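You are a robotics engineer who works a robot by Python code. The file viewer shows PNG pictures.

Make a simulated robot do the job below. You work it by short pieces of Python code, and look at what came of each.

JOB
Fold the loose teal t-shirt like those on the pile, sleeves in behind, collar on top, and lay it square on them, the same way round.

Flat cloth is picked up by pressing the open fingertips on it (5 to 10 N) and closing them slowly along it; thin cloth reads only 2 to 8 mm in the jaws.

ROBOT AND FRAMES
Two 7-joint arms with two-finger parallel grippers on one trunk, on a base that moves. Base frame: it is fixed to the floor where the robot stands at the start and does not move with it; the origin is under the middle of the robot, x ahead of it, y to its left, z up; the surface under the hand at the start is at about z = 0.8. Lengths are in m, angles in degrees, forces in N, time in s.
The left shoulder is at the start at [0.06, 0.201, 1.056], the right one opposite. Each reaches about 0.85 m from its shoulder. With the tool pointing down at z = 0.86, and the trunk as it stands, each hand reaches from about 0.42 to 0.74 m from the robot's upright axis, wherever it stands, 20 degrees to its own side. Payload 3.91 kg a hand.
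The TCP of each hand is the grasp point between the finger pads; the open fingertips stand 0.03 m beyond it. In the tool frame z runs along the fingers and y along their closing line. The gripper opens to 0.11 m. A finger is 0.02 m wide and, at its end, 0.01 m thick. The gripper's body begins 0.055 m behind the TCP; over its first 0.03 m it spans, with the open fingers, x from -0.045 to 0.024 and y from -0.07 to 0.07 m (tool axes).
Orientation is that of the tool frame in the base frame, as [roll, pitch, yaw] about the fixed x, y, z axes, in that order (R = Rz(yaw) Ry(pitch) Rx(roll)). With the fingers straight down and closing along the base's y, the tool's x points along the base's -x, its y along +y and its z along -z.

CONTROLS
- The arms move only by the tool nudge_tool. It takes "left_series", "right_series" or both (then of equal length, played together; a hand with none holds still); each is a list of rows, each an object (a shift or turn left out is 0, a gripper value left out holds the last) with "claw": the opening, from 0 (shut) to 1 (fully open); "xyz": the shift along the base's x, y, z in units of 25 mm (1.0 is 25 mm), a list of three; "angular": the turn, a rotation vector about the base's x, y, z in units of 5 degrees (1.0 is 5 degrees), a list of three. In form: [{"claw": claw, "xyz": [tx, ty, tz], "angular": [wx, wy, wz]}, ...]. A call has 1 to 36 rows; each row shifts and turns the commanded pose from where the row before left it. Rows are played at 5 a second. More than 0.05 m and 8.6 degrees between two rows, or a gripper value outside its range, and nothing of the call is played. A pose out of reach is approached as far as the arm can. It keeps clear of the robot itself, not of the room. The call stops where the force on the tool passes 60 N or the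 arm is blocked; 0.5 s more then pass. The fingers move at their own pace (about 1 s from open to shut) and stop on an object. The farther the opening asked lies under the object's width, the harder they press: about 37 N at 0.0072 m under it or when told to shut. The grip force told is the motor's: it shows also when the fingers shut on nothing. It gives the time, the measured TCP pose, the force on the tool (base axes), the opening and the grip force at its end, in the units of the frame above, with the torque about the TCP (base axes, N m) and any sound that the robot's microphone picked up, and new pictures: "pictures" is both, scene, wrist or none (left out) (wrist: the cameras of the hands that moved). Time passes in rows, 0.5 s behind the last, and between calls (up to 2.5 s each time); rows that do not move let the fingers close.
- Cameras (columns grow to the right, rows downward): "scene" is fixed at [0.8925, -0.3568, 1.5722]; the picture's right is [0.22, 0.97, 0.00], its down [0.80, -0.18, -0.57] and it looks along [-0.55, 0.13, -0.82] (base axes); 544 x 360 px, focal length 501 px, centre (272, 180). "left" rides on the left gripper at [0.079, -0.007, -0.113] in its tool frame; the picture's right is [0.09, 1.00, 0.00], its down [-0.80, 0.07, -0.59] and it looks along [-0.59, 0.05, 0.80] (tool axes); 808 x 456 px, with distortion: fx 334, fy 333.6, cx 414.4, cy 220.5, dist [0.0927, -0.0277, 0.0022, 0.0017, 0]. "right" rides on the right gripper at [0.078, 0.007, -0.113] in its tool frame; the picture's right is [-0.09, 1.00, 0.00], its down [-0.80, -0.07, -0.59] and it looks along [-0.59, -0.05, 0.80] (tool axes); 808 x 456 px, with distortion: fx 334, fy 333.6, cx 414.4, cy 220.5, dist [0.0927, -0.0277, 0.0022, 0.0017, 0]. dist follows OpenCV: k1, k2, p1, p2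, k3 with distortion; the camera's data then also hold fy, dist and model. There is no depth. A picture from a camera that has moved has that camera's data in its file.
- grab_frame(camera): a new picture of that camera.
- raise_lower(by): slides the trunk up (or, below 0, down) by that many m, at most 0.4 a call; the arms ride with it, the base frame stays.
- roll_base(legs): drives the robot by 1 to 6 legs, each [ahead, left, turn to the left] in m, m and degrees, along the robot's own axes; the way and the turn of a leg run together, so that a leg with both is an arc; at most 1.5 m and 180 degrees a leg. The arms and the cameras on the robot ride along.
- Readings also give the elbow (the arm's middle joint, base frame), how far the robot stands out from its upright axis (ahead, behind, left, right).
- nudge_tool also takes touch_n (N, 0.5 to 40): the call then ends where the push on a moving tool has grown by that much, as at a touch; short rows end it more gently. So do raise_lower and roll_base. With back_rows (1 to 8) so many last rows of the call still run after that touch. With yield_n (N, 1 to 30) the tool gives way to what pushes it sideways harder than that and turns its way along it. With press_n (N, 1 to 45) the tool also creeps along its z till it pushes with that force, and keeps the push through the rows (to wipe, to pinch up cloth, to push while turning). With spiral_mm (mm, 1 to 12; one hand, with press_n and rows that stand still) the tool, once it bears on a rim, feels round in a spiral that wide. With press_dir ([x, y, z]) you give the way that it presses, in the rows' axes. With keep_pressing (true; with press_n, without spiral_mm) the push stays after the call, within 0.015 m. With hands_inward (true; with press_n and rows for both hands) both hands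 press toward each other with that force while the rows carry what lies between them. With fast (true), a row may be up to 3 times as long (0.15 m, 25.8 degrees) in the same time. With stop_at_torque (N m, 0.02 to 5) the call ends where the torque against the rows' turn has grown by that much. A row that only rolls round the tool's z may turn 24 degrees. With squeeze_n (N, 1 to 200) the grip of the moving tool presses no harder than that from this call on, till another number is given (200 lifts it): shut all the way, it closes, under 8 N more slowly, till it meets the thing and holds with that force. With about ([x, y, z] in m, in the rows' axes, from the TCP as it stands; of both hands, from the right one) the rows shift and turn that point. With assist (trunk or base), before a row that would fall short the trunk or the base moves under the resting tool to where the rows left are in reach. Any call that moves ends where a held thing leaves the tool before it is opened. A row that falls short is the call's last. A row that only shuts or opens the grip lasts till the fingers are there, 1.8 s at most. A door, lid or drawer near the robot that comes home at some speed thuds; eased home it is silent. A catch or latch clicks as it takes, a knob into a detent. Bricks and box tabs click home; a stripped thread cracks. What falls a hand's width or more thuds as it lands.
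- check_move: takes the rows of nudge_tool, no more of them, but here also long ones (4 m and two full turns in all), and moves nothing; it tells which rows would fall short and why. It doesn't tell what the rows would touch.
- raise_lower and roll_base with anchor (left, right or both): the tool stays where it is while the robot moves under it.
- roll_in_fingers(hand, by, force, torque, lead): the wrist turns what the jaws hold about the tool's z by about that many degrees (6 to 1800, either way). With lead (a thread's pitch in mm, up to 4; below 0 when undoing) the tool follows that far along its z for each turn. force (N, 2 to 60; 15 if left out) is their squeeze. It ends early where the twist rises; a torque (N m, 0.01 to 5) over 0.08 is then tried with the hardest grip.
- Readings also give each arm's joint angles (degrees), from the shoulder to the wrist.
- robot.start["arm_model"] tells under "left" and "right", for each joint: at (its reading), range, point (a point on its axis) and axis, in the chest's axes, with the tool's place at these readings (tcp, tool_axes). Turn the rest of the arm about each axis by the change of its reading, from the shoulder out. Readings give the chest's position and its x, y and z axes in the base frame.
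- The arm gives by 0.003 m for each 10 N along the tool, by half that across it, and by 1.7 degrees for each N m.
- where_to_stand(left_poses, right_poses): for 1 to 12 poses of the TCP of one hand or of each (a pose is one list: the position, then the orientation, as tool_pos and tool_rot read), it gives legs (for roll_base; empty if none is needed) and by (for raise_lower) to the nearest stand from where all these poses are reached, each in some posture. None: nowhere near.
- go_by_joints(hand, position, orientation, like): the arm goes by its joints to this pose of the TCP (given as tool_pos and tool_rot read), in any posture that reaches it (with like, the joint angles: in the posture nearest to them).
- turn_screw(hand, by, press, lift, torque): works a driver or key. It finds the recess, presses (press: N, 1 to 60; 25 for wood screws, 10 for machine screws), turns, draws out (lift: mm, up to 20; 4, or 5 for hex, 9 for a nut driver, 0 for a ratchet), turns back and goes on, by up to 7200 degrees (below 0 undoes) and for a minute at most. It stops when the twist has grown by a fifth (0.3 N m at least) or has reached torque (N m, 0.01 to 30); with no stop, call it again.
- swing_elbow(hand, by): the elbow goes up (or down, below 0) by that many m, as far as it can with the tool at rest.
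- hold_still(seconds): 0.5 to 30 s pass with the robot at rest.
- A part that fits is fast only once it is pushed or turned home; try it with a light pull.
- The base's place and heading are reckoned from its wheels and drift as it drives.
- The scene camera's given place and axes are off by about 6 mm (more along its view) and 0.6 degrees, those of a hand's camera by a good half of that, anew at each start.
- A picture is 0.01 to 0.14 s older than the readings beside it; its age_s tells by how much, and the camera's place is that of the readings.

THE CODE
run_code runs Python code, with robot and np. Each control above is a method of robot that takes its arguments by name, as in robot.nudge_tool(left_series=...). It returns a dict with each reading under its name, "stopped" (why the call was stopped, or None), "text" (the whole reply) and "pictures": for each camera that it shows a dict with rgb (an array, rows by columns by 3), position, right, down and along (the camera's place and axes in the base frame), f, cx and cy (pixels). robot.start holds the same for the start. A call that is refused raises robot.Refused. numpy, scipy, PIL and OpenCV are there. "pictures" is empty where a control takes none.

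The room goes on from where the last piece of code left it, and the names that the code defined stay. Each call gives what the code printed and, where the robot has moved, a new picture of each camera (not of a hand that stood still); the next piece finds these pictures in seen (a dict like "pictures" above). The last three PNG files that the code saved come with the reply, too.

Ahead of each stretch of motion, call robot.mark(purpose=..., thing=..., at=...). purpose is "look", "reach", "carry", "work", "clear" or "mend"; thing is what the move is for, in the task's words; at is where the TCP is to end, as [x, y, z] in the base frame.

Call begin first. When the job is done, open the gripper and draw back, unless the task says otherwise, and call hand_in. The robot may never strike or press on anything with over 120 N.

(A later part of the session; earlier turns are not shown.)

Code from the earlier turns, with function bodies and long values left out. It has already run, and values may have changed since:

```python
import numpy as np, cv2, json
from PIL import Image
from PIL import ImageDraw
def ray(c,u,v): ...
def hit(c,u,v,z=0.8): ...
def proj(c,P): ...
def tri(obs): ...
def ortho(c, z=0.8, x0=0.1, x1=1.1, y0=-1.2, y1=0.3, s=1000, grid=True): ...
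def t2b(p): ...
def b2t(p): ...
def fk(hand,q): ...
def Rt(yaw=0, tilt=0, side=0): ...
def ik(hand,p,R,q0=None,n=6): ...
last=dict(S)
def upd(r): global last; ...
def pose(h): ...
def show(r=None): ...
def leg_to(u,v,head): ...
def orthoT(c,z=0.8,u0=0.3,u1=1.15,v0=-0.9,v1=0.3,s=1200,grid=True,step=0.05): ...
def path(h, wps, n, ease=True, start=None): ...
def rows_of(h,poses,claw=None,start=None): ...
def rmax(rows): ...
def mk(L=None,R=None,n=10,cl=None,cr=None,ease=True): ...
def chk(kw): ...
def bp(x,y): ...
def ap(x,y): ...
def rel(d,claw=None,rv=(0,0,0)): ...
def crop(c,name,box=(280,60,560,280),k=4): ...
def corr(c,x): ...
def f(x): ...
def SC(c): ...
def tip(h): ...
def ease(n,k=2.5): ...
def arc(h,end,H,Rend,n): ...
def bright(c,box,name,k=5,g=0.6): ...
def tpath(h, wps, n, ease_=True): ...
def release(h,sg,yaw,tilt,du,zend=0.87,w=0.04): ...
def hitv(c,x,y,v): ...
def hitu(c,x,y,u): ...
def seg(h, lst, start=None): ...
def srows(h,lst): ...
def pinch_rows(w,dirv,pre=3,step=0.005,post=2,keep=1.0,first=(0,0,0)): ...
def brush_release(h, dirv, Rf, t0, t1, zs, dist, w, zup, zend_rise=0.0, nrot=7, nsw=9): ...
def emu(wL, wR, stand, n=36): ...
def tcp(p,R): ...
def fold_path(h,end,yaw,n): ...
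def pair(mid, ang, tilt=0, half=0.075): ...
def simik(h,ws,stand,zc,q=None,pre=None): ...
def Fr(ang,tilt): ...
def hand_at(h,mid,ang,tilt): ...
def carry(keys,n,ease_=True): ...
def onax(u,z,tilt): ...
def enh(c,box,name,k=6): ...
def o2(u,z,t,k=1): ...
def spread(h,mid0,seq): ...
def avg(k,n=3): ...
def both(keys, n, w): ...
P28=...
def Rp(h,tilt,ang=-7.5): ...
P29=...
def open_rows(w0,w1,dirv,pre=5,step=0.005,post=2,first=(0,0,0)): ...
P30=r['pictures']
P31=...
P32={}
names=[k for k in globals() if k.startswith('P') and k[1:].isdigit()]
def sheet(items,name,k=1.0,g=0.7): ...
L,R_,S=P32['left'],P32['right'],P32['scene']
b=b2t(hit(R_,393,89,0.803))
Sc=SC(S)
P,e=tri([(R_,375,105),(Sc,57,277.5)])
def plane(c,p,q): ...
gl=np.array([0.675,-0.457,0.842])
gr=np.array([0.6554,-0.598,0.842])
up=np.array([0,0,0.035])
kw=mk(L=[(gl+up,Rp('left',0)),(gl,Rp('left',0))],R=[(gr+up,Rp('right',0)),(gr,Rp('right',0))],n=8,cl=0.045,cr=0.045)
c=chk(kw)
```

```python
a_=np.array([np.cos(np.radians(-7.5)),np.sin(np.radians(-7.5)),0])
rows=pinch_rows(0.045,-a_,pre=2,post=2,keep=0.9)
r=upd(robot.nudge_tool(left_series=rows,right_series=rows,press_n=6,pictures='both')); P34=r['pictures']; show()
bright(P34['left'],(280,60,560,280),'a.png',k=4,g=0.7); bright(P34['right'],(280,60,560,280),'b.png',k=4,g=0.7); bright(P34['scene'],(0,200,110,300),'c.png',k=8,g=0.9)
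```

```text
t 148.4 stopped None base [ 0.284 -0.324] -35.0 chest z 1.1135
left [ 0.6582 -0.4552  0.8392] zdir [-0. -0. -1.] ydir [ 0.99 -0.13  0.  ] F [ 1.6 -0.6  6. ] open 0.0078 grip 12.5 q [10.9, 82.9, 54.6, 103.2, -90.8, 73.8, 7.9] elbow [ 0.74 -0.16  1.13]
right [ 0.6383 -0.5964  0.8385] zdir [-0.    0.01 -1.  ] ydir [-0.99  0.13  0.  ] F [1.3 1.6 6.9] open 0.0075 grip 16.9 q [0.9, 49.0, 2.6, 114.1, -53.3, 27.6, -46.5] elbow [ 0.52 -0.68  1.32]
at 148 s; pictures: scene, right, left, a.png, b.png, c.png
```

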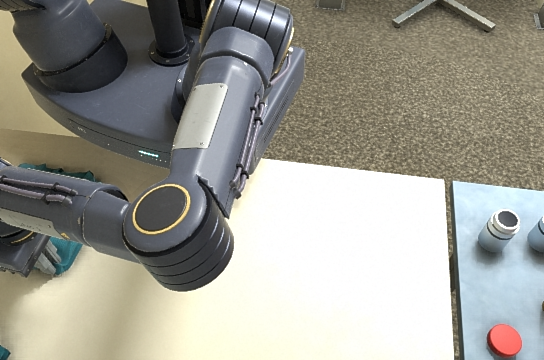

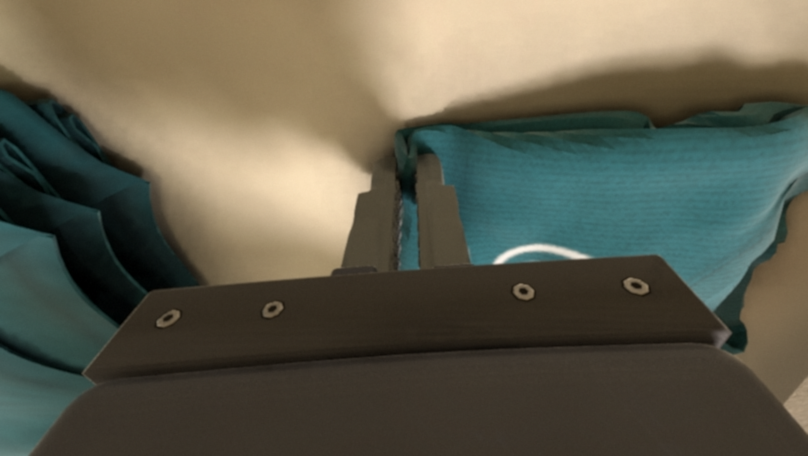

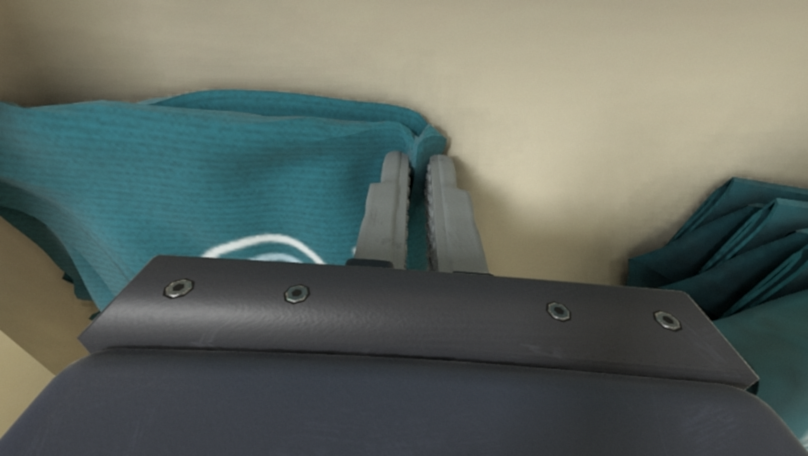

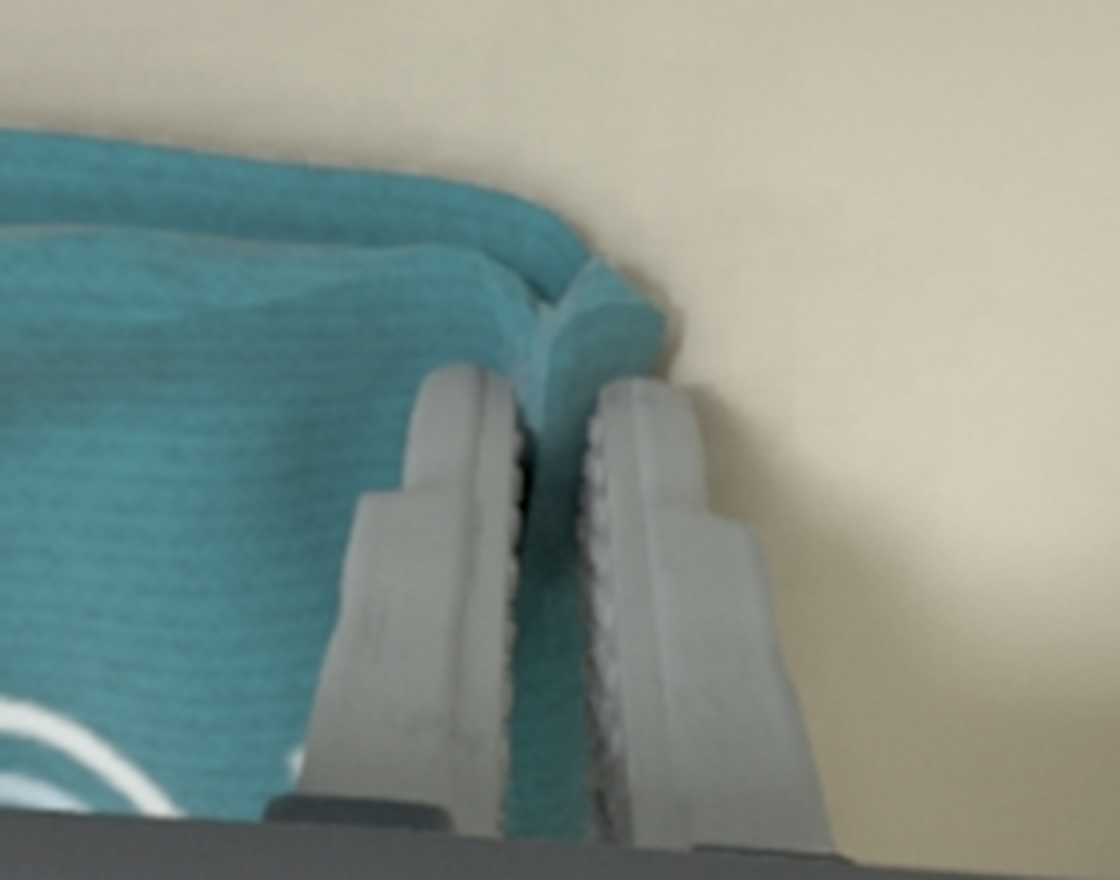

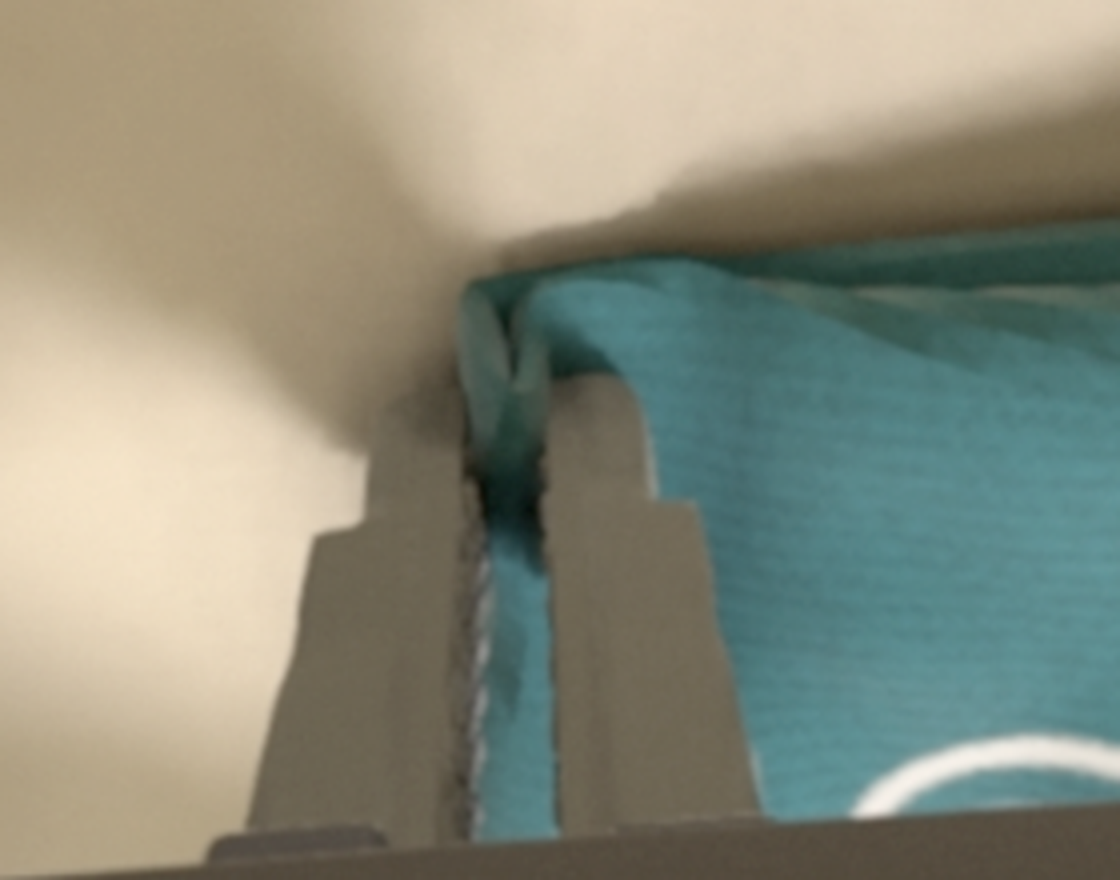

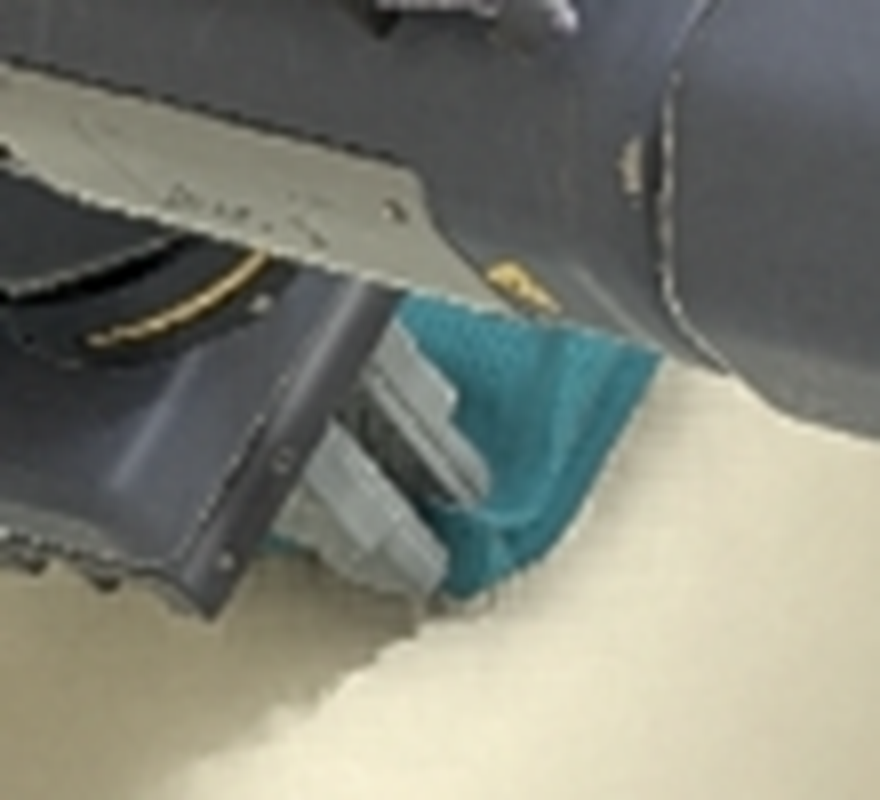

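```python
G0={h:(tip(h),pose(h)[1]) for h in ('left','right')}
M0=(G0['left'][0]+G0['right'][0])/2
d=G0['left'][0]-G0['right'][0]; ANG0=float(np.degrees(np.arctan2(-d[0],d[1])))
state=np.array([*M0,ANG0,0.0]); print(M0,ANG0,np.linalg.norm(d))
keys=[[0.652,-0.529,0.87,-7.8,0],[0.665,-0.545,0.98,-7.5,0],onax(0.69,1.055,0)]
kw,fin=carry(keys,16)
c=chk(kw)
```

```text
[ 0.64820575 -0.52577334  0.80885032] -8.061423723183092 0.14226978127292184
{'left_series': (np.float64(0.018), np.float64(0.1)), 'right_series': (np.float64(0.018), np.float64(0.1))}
every row is in reach
at 148 s; pictures: scene
```

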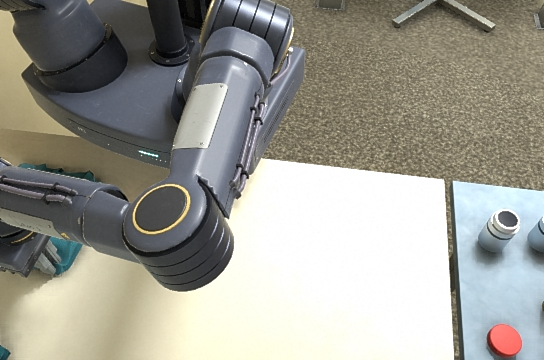

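```python
x,y,hd=last['robot x, y, heading']; cb=b2t([x,y,0]); stand=(cb[0],cb[1],hd+20)
ks=keys+[onax(0.78,1.04,4),onax(0.87,1.0,12),onax(0.94,0.94,20),onax(0.985,0.875,25)]
for h in ('right','left'):
    for k,o in zip(ks,simik(h,[hand_at(h,k[:3],k[3],k[4]) for k in ks],stand,1.1135)): print(h,np.round(k,3),o)
```

```text
right [ 0.652 -0.529  0.87  -7.8    0.   ] ([4.0, 41.0, 10.0, 112.0, -45.0, 38.0, -56.0], [0.47, -0.69, 1.35], -0.69)
right [ 0.665 -0.545  0.98  -7.5    0.   ] ([7.0, 28.0, 18.0, 106.0, -34.0, 56.0, -67.0], [0.41, -0.69, 1.39], -0.69)
right [ 0.69  -0.559  1.055 -7.5    0.   ] ([6.0, 25.0, 20.0, 94.0, -29.0, 70.0, -73.0], [0.39, -0.68, 1.4], -0.69)
right [ 0.78  -0.571  1.04  -7.5    4.   ] ([3.0, 38.0, 19.0, 78.0, -33.0, 70.0, -74.0], [0.46, -0.69, 1.36], -0.69)
right [ 0.87  -0.583  1.    -7.5   12.   ] ([2.0, 50.0, 17.0, 64.0, -37.0, 62.0, -76.0], [0.51, -0.68, 1.32], -0.69)
right [ 0.94  -0.592  0.94  -7.5   20.   ] ([3.0, 62.0, 16.0, 54.0, -41.0, 52.0, -77.0], [0.56, -0.67, 1.26], -0.68)
right [ 0.985 -0.598  0.875 -7.5   25.   ] ([3.0, 73.0, 15.0, 43.0, -42.0, 45.0, -79.0], [0.59, -0.67, 1.2], -0.67)
left [ 0.652 -0.529  0.87  -7.8    0.   ] ([9.0, 78.0, 61.0, 101.0, -83.0, 79.0, 5.0], [0.73, -0.16, 1.16], -0.16)
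left [ 0.665 -0.545  0.98  -7.5    0.   ] ([4.0, 69.0, 70.0, 93.0, -72.0, 89.0, 0.0], [0.71, -0.16, 1.22], -0.16)
left [ 0.69  -0.559  1.055 -7.5    0.   ] ([-0.0, 65.0, 73.0, 81.0, -68.0, 98.0, -7.0], [0.7, -0.18, 1.25], -0.18)
left [ 0.78  -0.571  1.04  -7.5    4.   ] ([-2.0, 69.0, 69.0, 66.0, -75.0, 97.0, -20.0], [0.7, -0.2, 1.23], -0.2)
left [ 0.87  -0.583  1.    -7.5   12.   ] ([-4.0, 75.0, 63.0, 53.0, -84.0, 88.0, -30.0], [0.71, -0.22, 1.2], -0.22)
left [ 0.94  -0.592  0.94  -7.5   20.   ] ([-5.0, 82.0, 59.0, 43.0, -92.0, 77.0, -36.0], [0.71, -0.24, 1.17], -0.24)
left [ 0.985 -0.598  0.875 -7.5   25.   ] ([-7.0, 91.0, 56.0, 31.0, -96.0, 67.0, -40.0], [0.71, -0.27, 1.12], -0.27)
at 148 s; pictures: none, as the robot has not moved
```

```python
robot.mark(purpose='carry',thing='folded teal t-shirt',at=[float(x) for x in t2b(hand_at('left',fin[:3],fin[3],fin[4])[0])])
r=upd(robot.nudge_tool(**kw,pictures='both')); state=fin; P35=r['pictures']; show()
bright(P35['left'],(230,60,610,290),'a.png',k=4,g=0.7); bright(P35['right'],(230,60,610,290),'b.png',k=4,g=0.7); bright(P35['scene'],(0,150,150,300),'c.png',k=6,g=0.9)
```

```text
t 151.8 stopped None base [ 0.284 -0.324] -35.0 chest z 1.114
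left [ 0.6985 -0.4876  1.0841] zdir [-0. -0. -1.] ydir [ 0.99 -0.12 -0.  ] F [ 0.4 -0.1 -0.3] open 0.0067 grip 8.7 q [0.9, 64.3, 73.6, 84.3, -66.8, 97.3, -5.2] elbow [ 0.71 -0.18  1.25]
right [ 0.6805 -0.6299  1.0827] zdir [-0. -0. -1.] ydir [-0.99  0.12  0.  ] F [-0.2  0.9 -0.3] open 0.007 grip 16.1 q [4.3, 23.5, 19.4, 96.8, -29.4, 68.9, -71.4] elbow [ 0.39 -0.69  1.4 ]
at 152 s; pictures: scene, right, left, a.png, b.png, c.png
```

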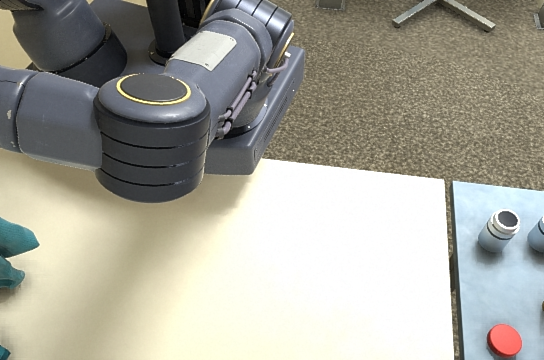

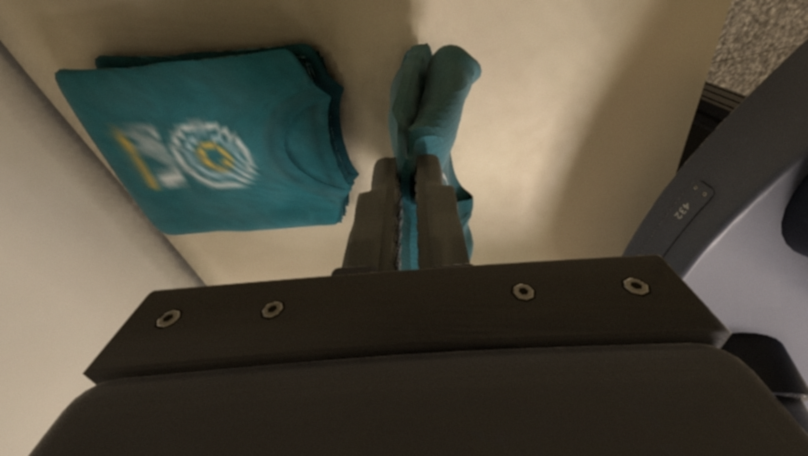

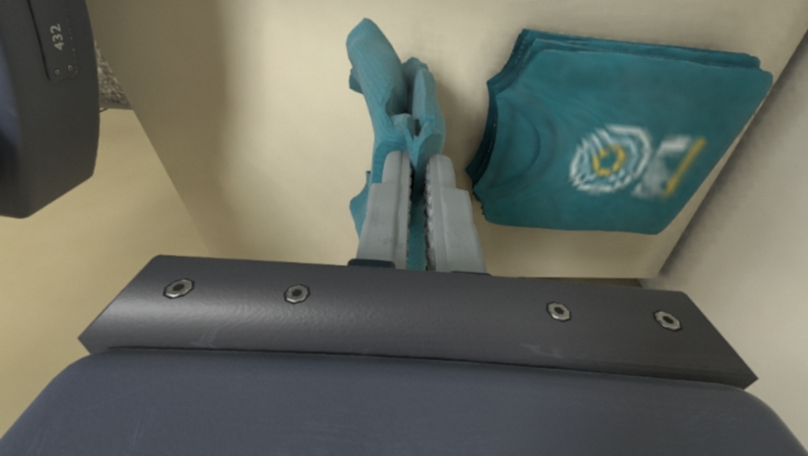

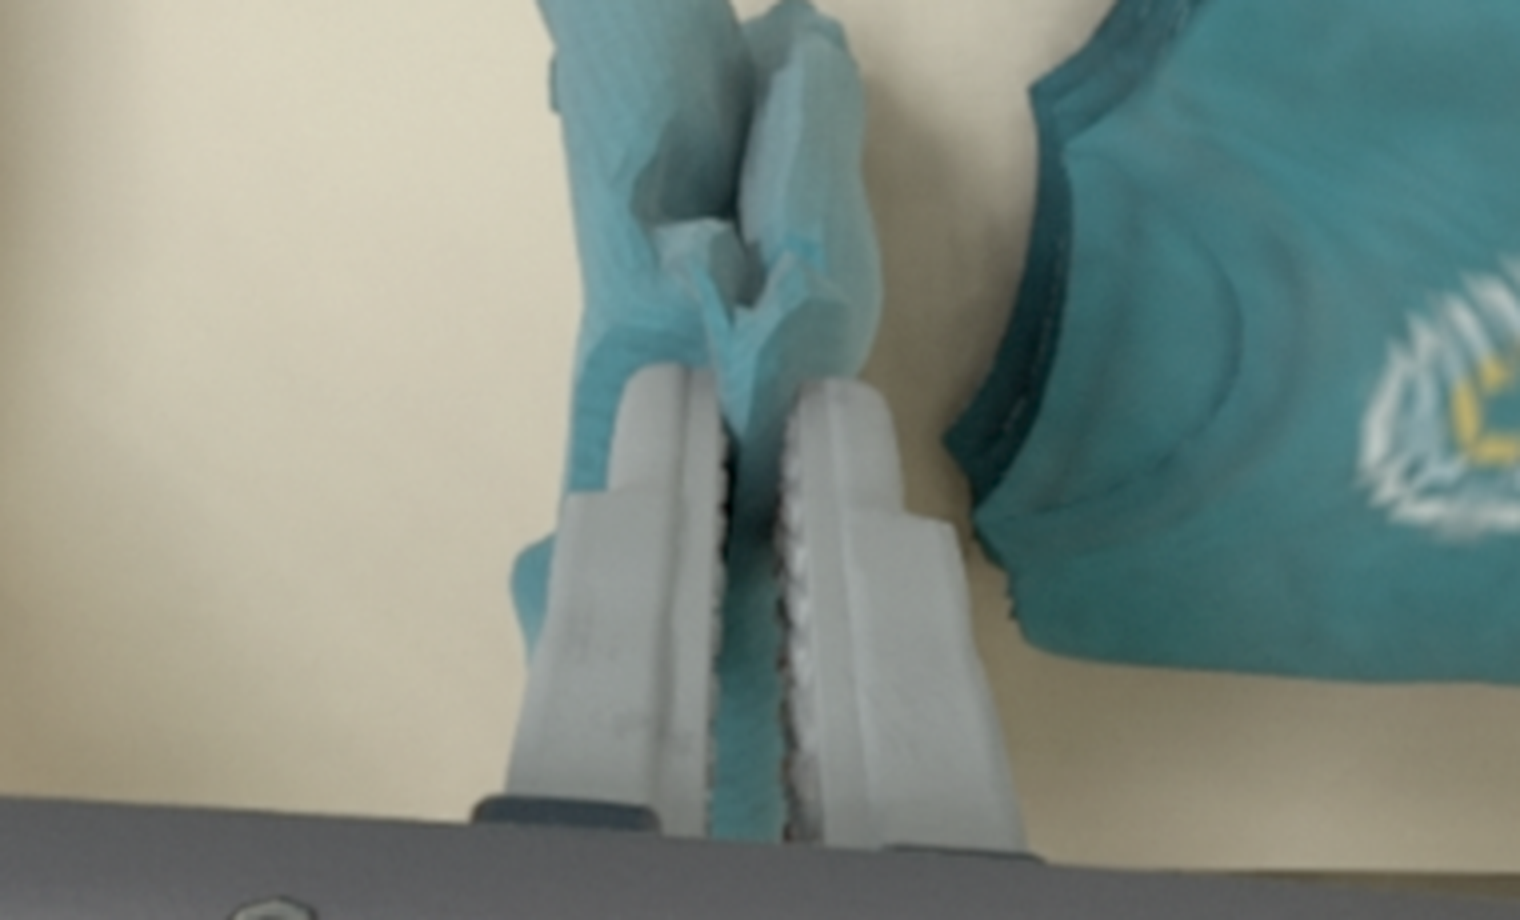

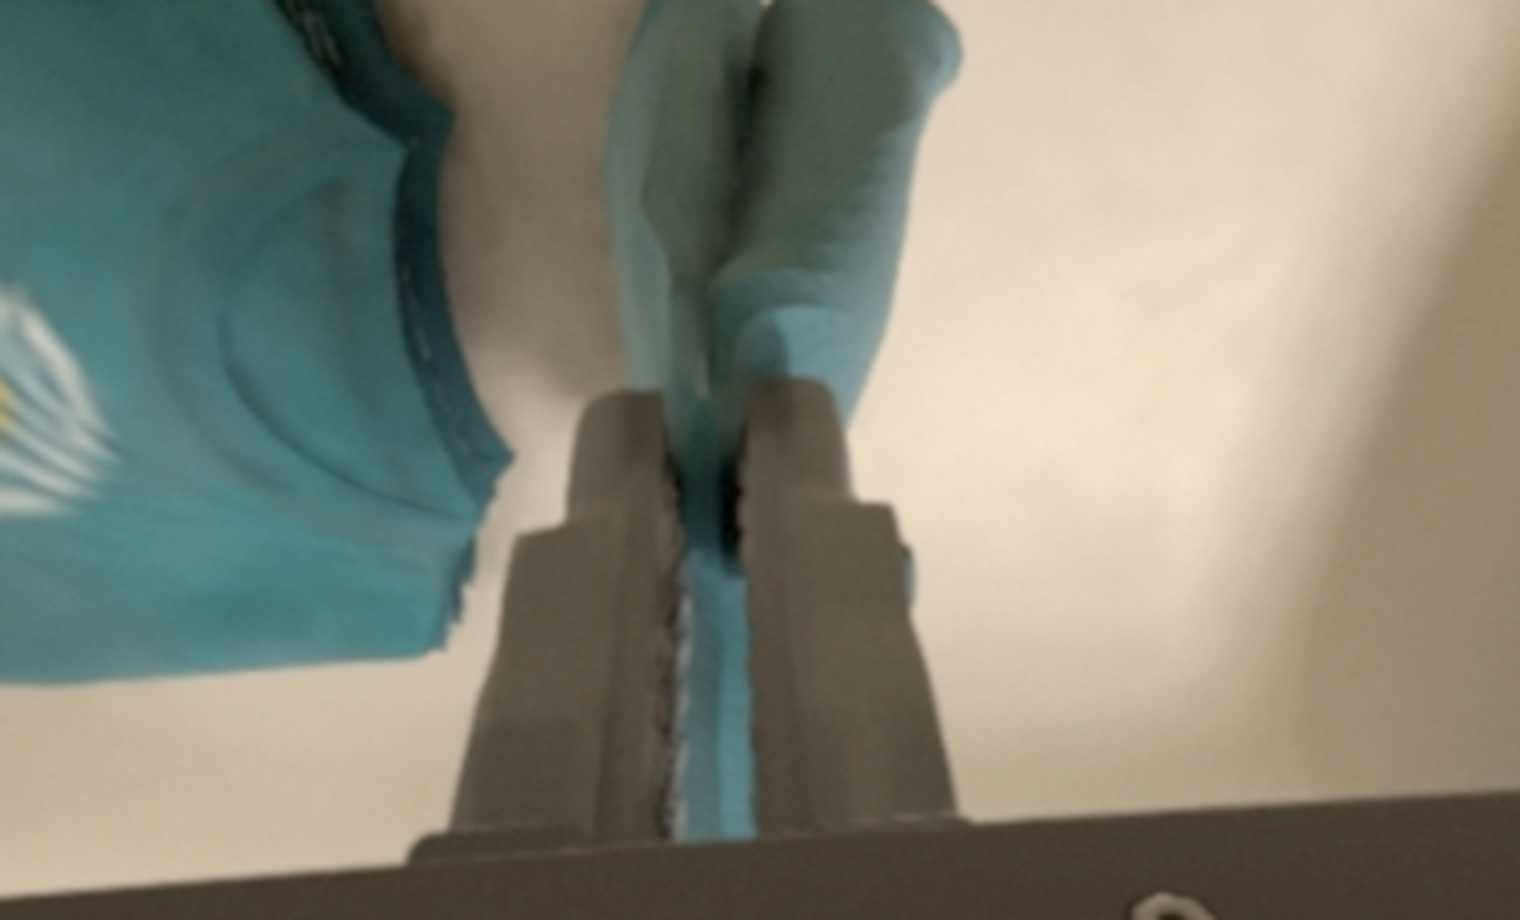

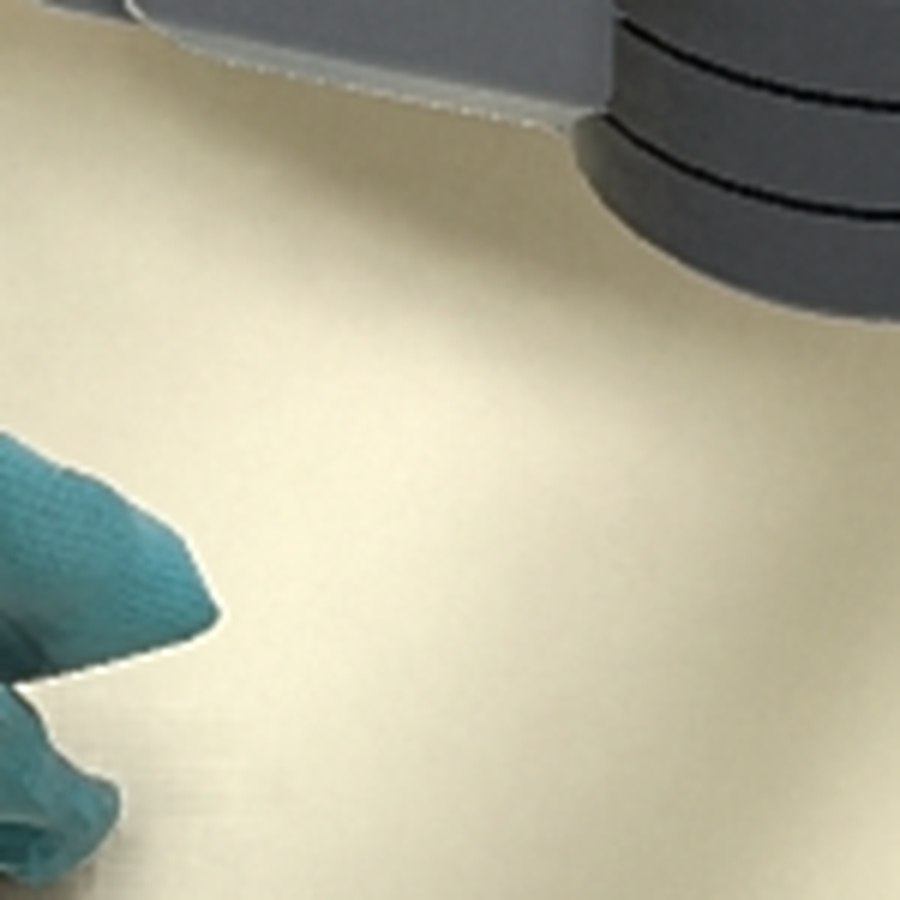

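```python
P36={}
for c in ('left','right','scene'):
    P36[c]=robot.grab_frame(camera=c)['pictures'][c]
bright(P36['left'],(320,0,480,170),'a.png',k=6,g=0.8); bright(P36['right'],(350,20,510,190),'b.png',k=6,g=0.6); bright(P36['scene'],(0,200,70,310),'c.png',k=10,g=0.7)
Sc=SC(P36['scene'])
P,e=tri([(P36['left'],366,19),(Sc,37,250)]); print('left shoulder',b2t(P),e)
P,e=tri([(P36['left'],414,58),(Sc,20,283)]); print('left hem',b2t(P),e)
```

```text
left shoulder [ 0.66284805 -0.43777496  0.89796503] [0.0009320046008744133, 0.0009320046008745161]
left hem [ 0.69777228 -0.47585276  0.84209519] [0.0009068304493530326, 0.0009068304493527683]
at 153 s; pictures: a.png, b.png, c.png
```

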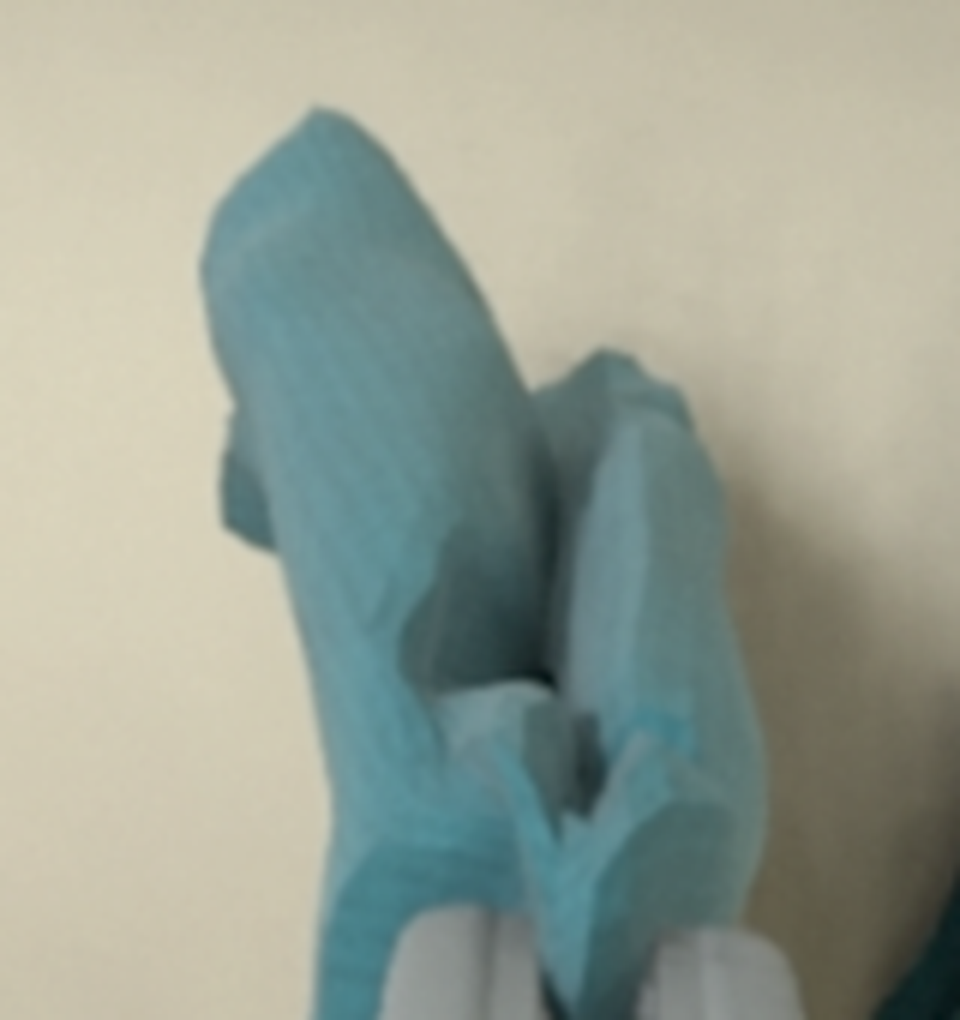

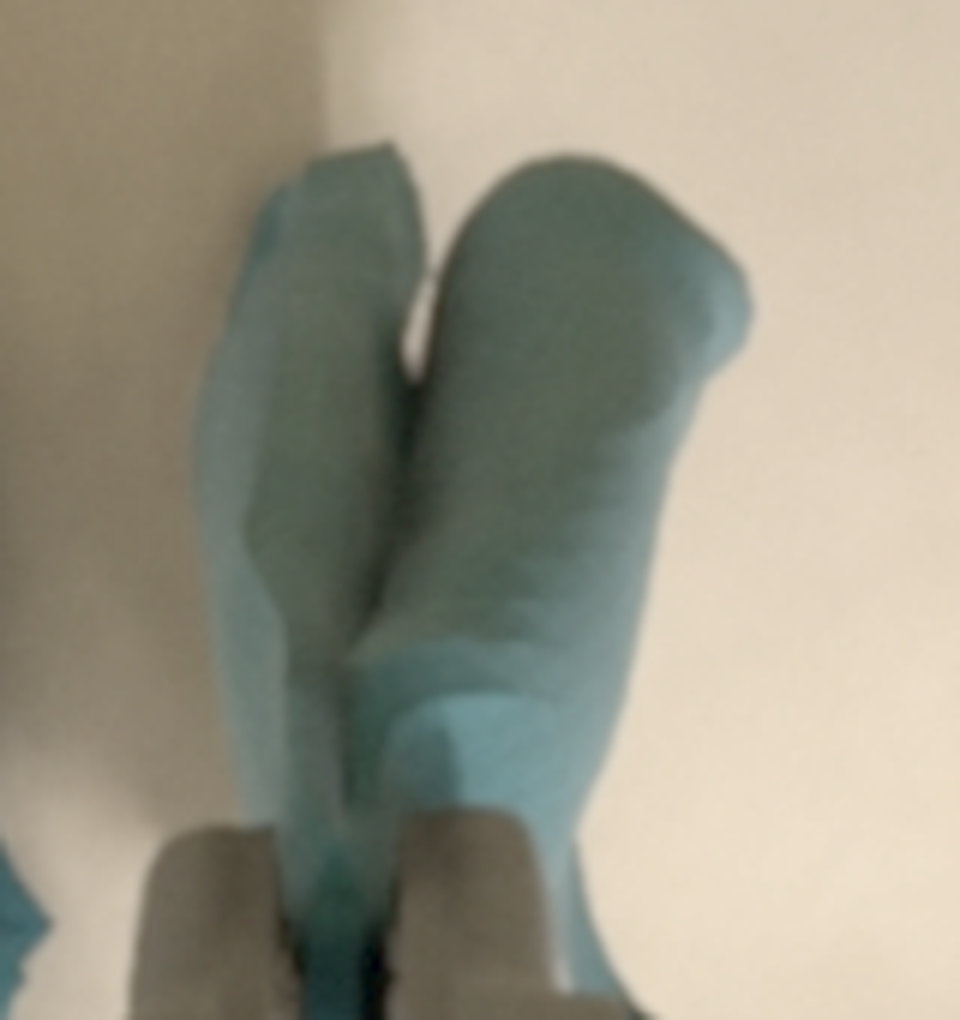

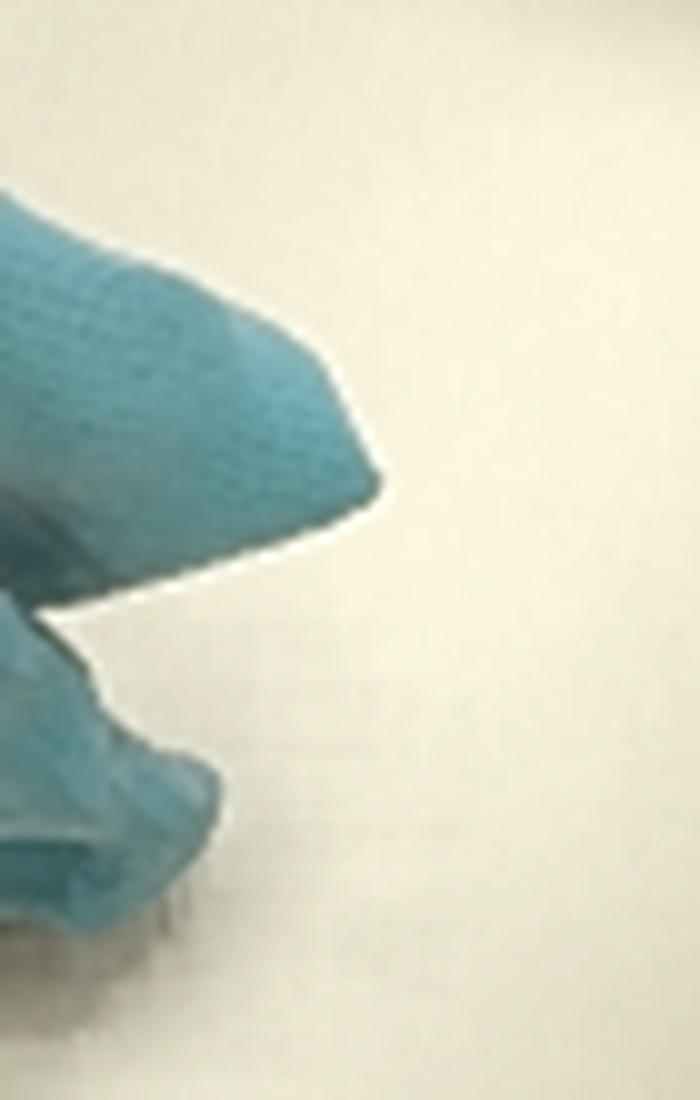

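```python
L,R_=P36['left'],P36['right']
for n_,a,b in (('far left',(772,76),(167,234)),('far right',(657,233),(57,72)),('tip left',(494,95),(352,186)),('tip right',(474,187),(331,96)),('logo',(608,160),(212,156))):
    P,e=tri([(L,*a),(R_,*b)]); print(n_,b2t(P).round(4),np.round(e,4))
A=orthoT(L,0.846,0.70,1.08,-0.76,-0.42,2400,True,0.05); B=orthoT(R_,0.846,0.70,1.08,-0.76,-0.42,2400,True,0.05)
S=Image.new('RGB',(A.width*2,A.height)); S.paste(A,(0,0)); S.paste(B,(A.width,0)); S.save('a.png')
keys=[onax(0.765,1.03,2),onax(0.85,1.0,10),onax(0.92,0.955,18),onax(0.962,0.908,22),onax(0.978,0.886,23)]
kw,fin=carry(keys,22); c=chk(kw)
```

```text
far left [ 1.0246 -0.5073  0.8538] [0.0004 0.0004]
far right [ 1.0011 -0.6951  0.85  ] [0.0006 0.0006]
tip left [ 0.7819 -0.5163  0.8346] [0.0012 0.0012]
tip right [ 0.7681 -0.6246  0.8385] [0.0004 0.0004]
logo [ 0.9144 -0.591   0.8466] [0.0021 0.0021]
{'left_series': (np.float64(0.017), np.float64(1.8)), 'right_series': (np.float64(0.017), np.float64(1.8))}
every row is in reach
at 153 s; pictures: scene, a.png
```

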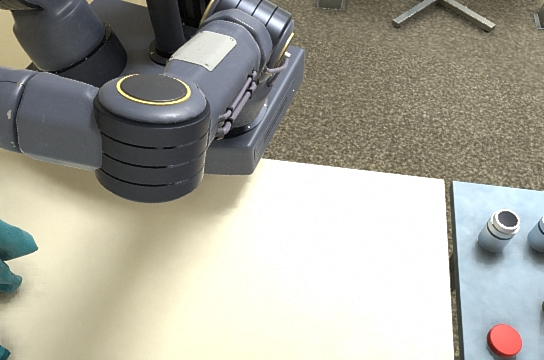

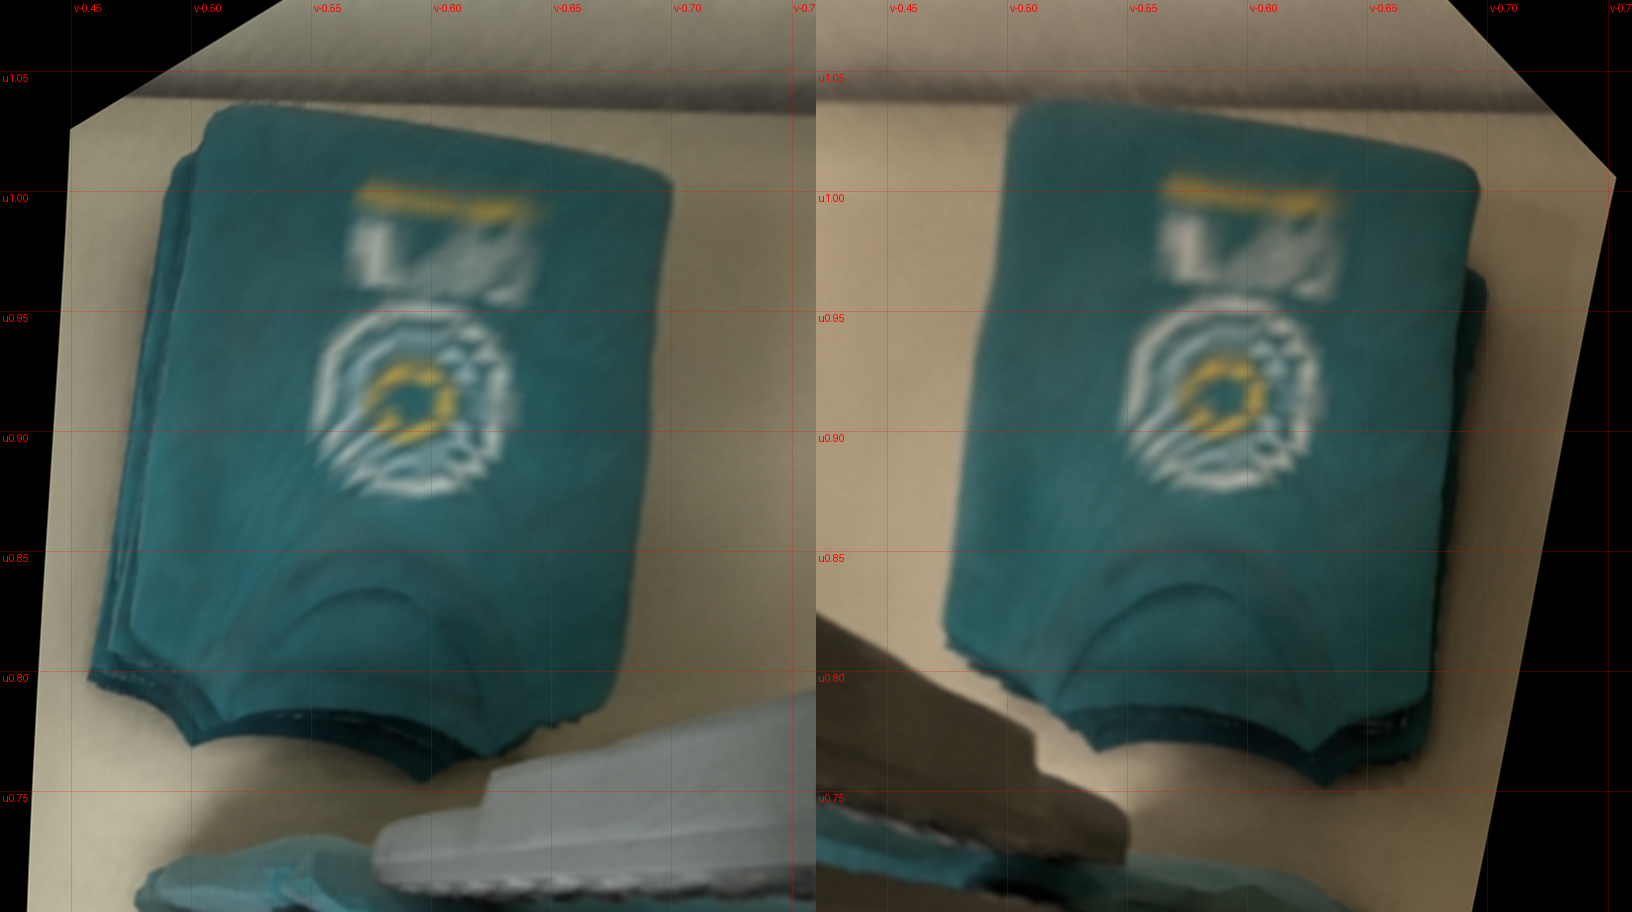

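```python
ims=[]
for nm in ('P19','P20','P27','P32','P36'):
    for c in ('left','right'):
        im=orthoT(globals()[nm][c],0.843,0.70,1.08,-0.74,-0.44,1100,True,0.05); ImageDraw.Draw(im).text((150,400),nm+c,fill=(255,255,0)); ims.append(im)
w,h=ims[0].size
S=Image.new('RGB',(w*5,h*2))
for i,im in enumerate(ims): S.paste(im,((i//2)*w,(i%2)*h))
S.save('a.png')
```

```text
at 153 s; pictures: a.png
```

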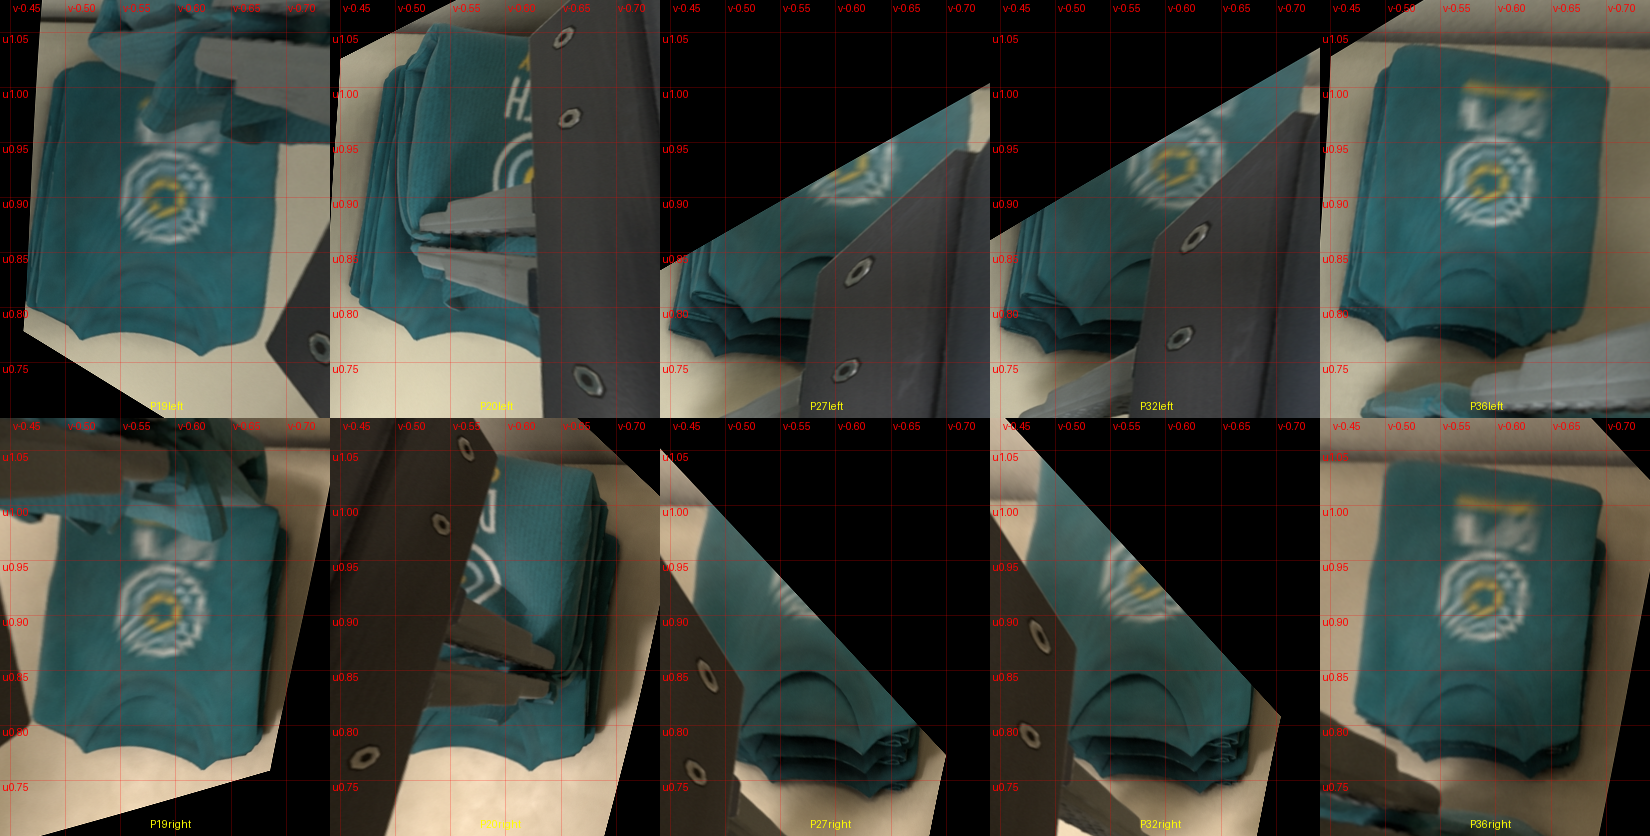

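```python
robot.mark(purpose='carry',thing='folded teal t-shirt',at=[float(x) for x in t2b(hand_at('left',fin[:3],fin[3],fin[4])[0])])
r=upd(robot.nudge_tool(**kw,pictures='both')); state=fin; P37=r['pictures']; show()
print(tip('left'),tip('right'))
bright(P37['left'],(0,0,808,456),'a.png',k=2,g=0.7); bright(P37['right'],(0,0,808,456),'b.png',k=2,g=0.7)
```

```text
t 158.1 stopped None base [ 0.284 -0.324] -35.0 chest z 1.1137
left [ 0.9761 -0.525   0.9133] zdir [ 0.39 -0.06 -0.92] ydir [ 0.91 -0.11  0.39] F [0.  0.  0.2] open 0.0064 grip 8.2 q [-4.1, 87.7, 56.4, 38.7, -95.1, 69.1, -36.8] elbow [ 0.72 -0.26  1.14]
right [ 0.9569 -0.6665  0.9133] zdir [ 0.39 -0.05 -0.92] ydir [-0.91  0.11 -0.39] F [ 0.2  0.9 -0.2] open 0.007 grip 14.9 q [2.2, 69.4, 13.6, 48.8, -41.3, 45.3, -76.9] elbow [ 0.58 -0.67  1.22]
[ 0.9877326  -0.5267008   0.88568637] [ 0.9684637  -0.66790918  0.88566444]
at 158 s; pictures: scene, right, left, a.png, b.png
```

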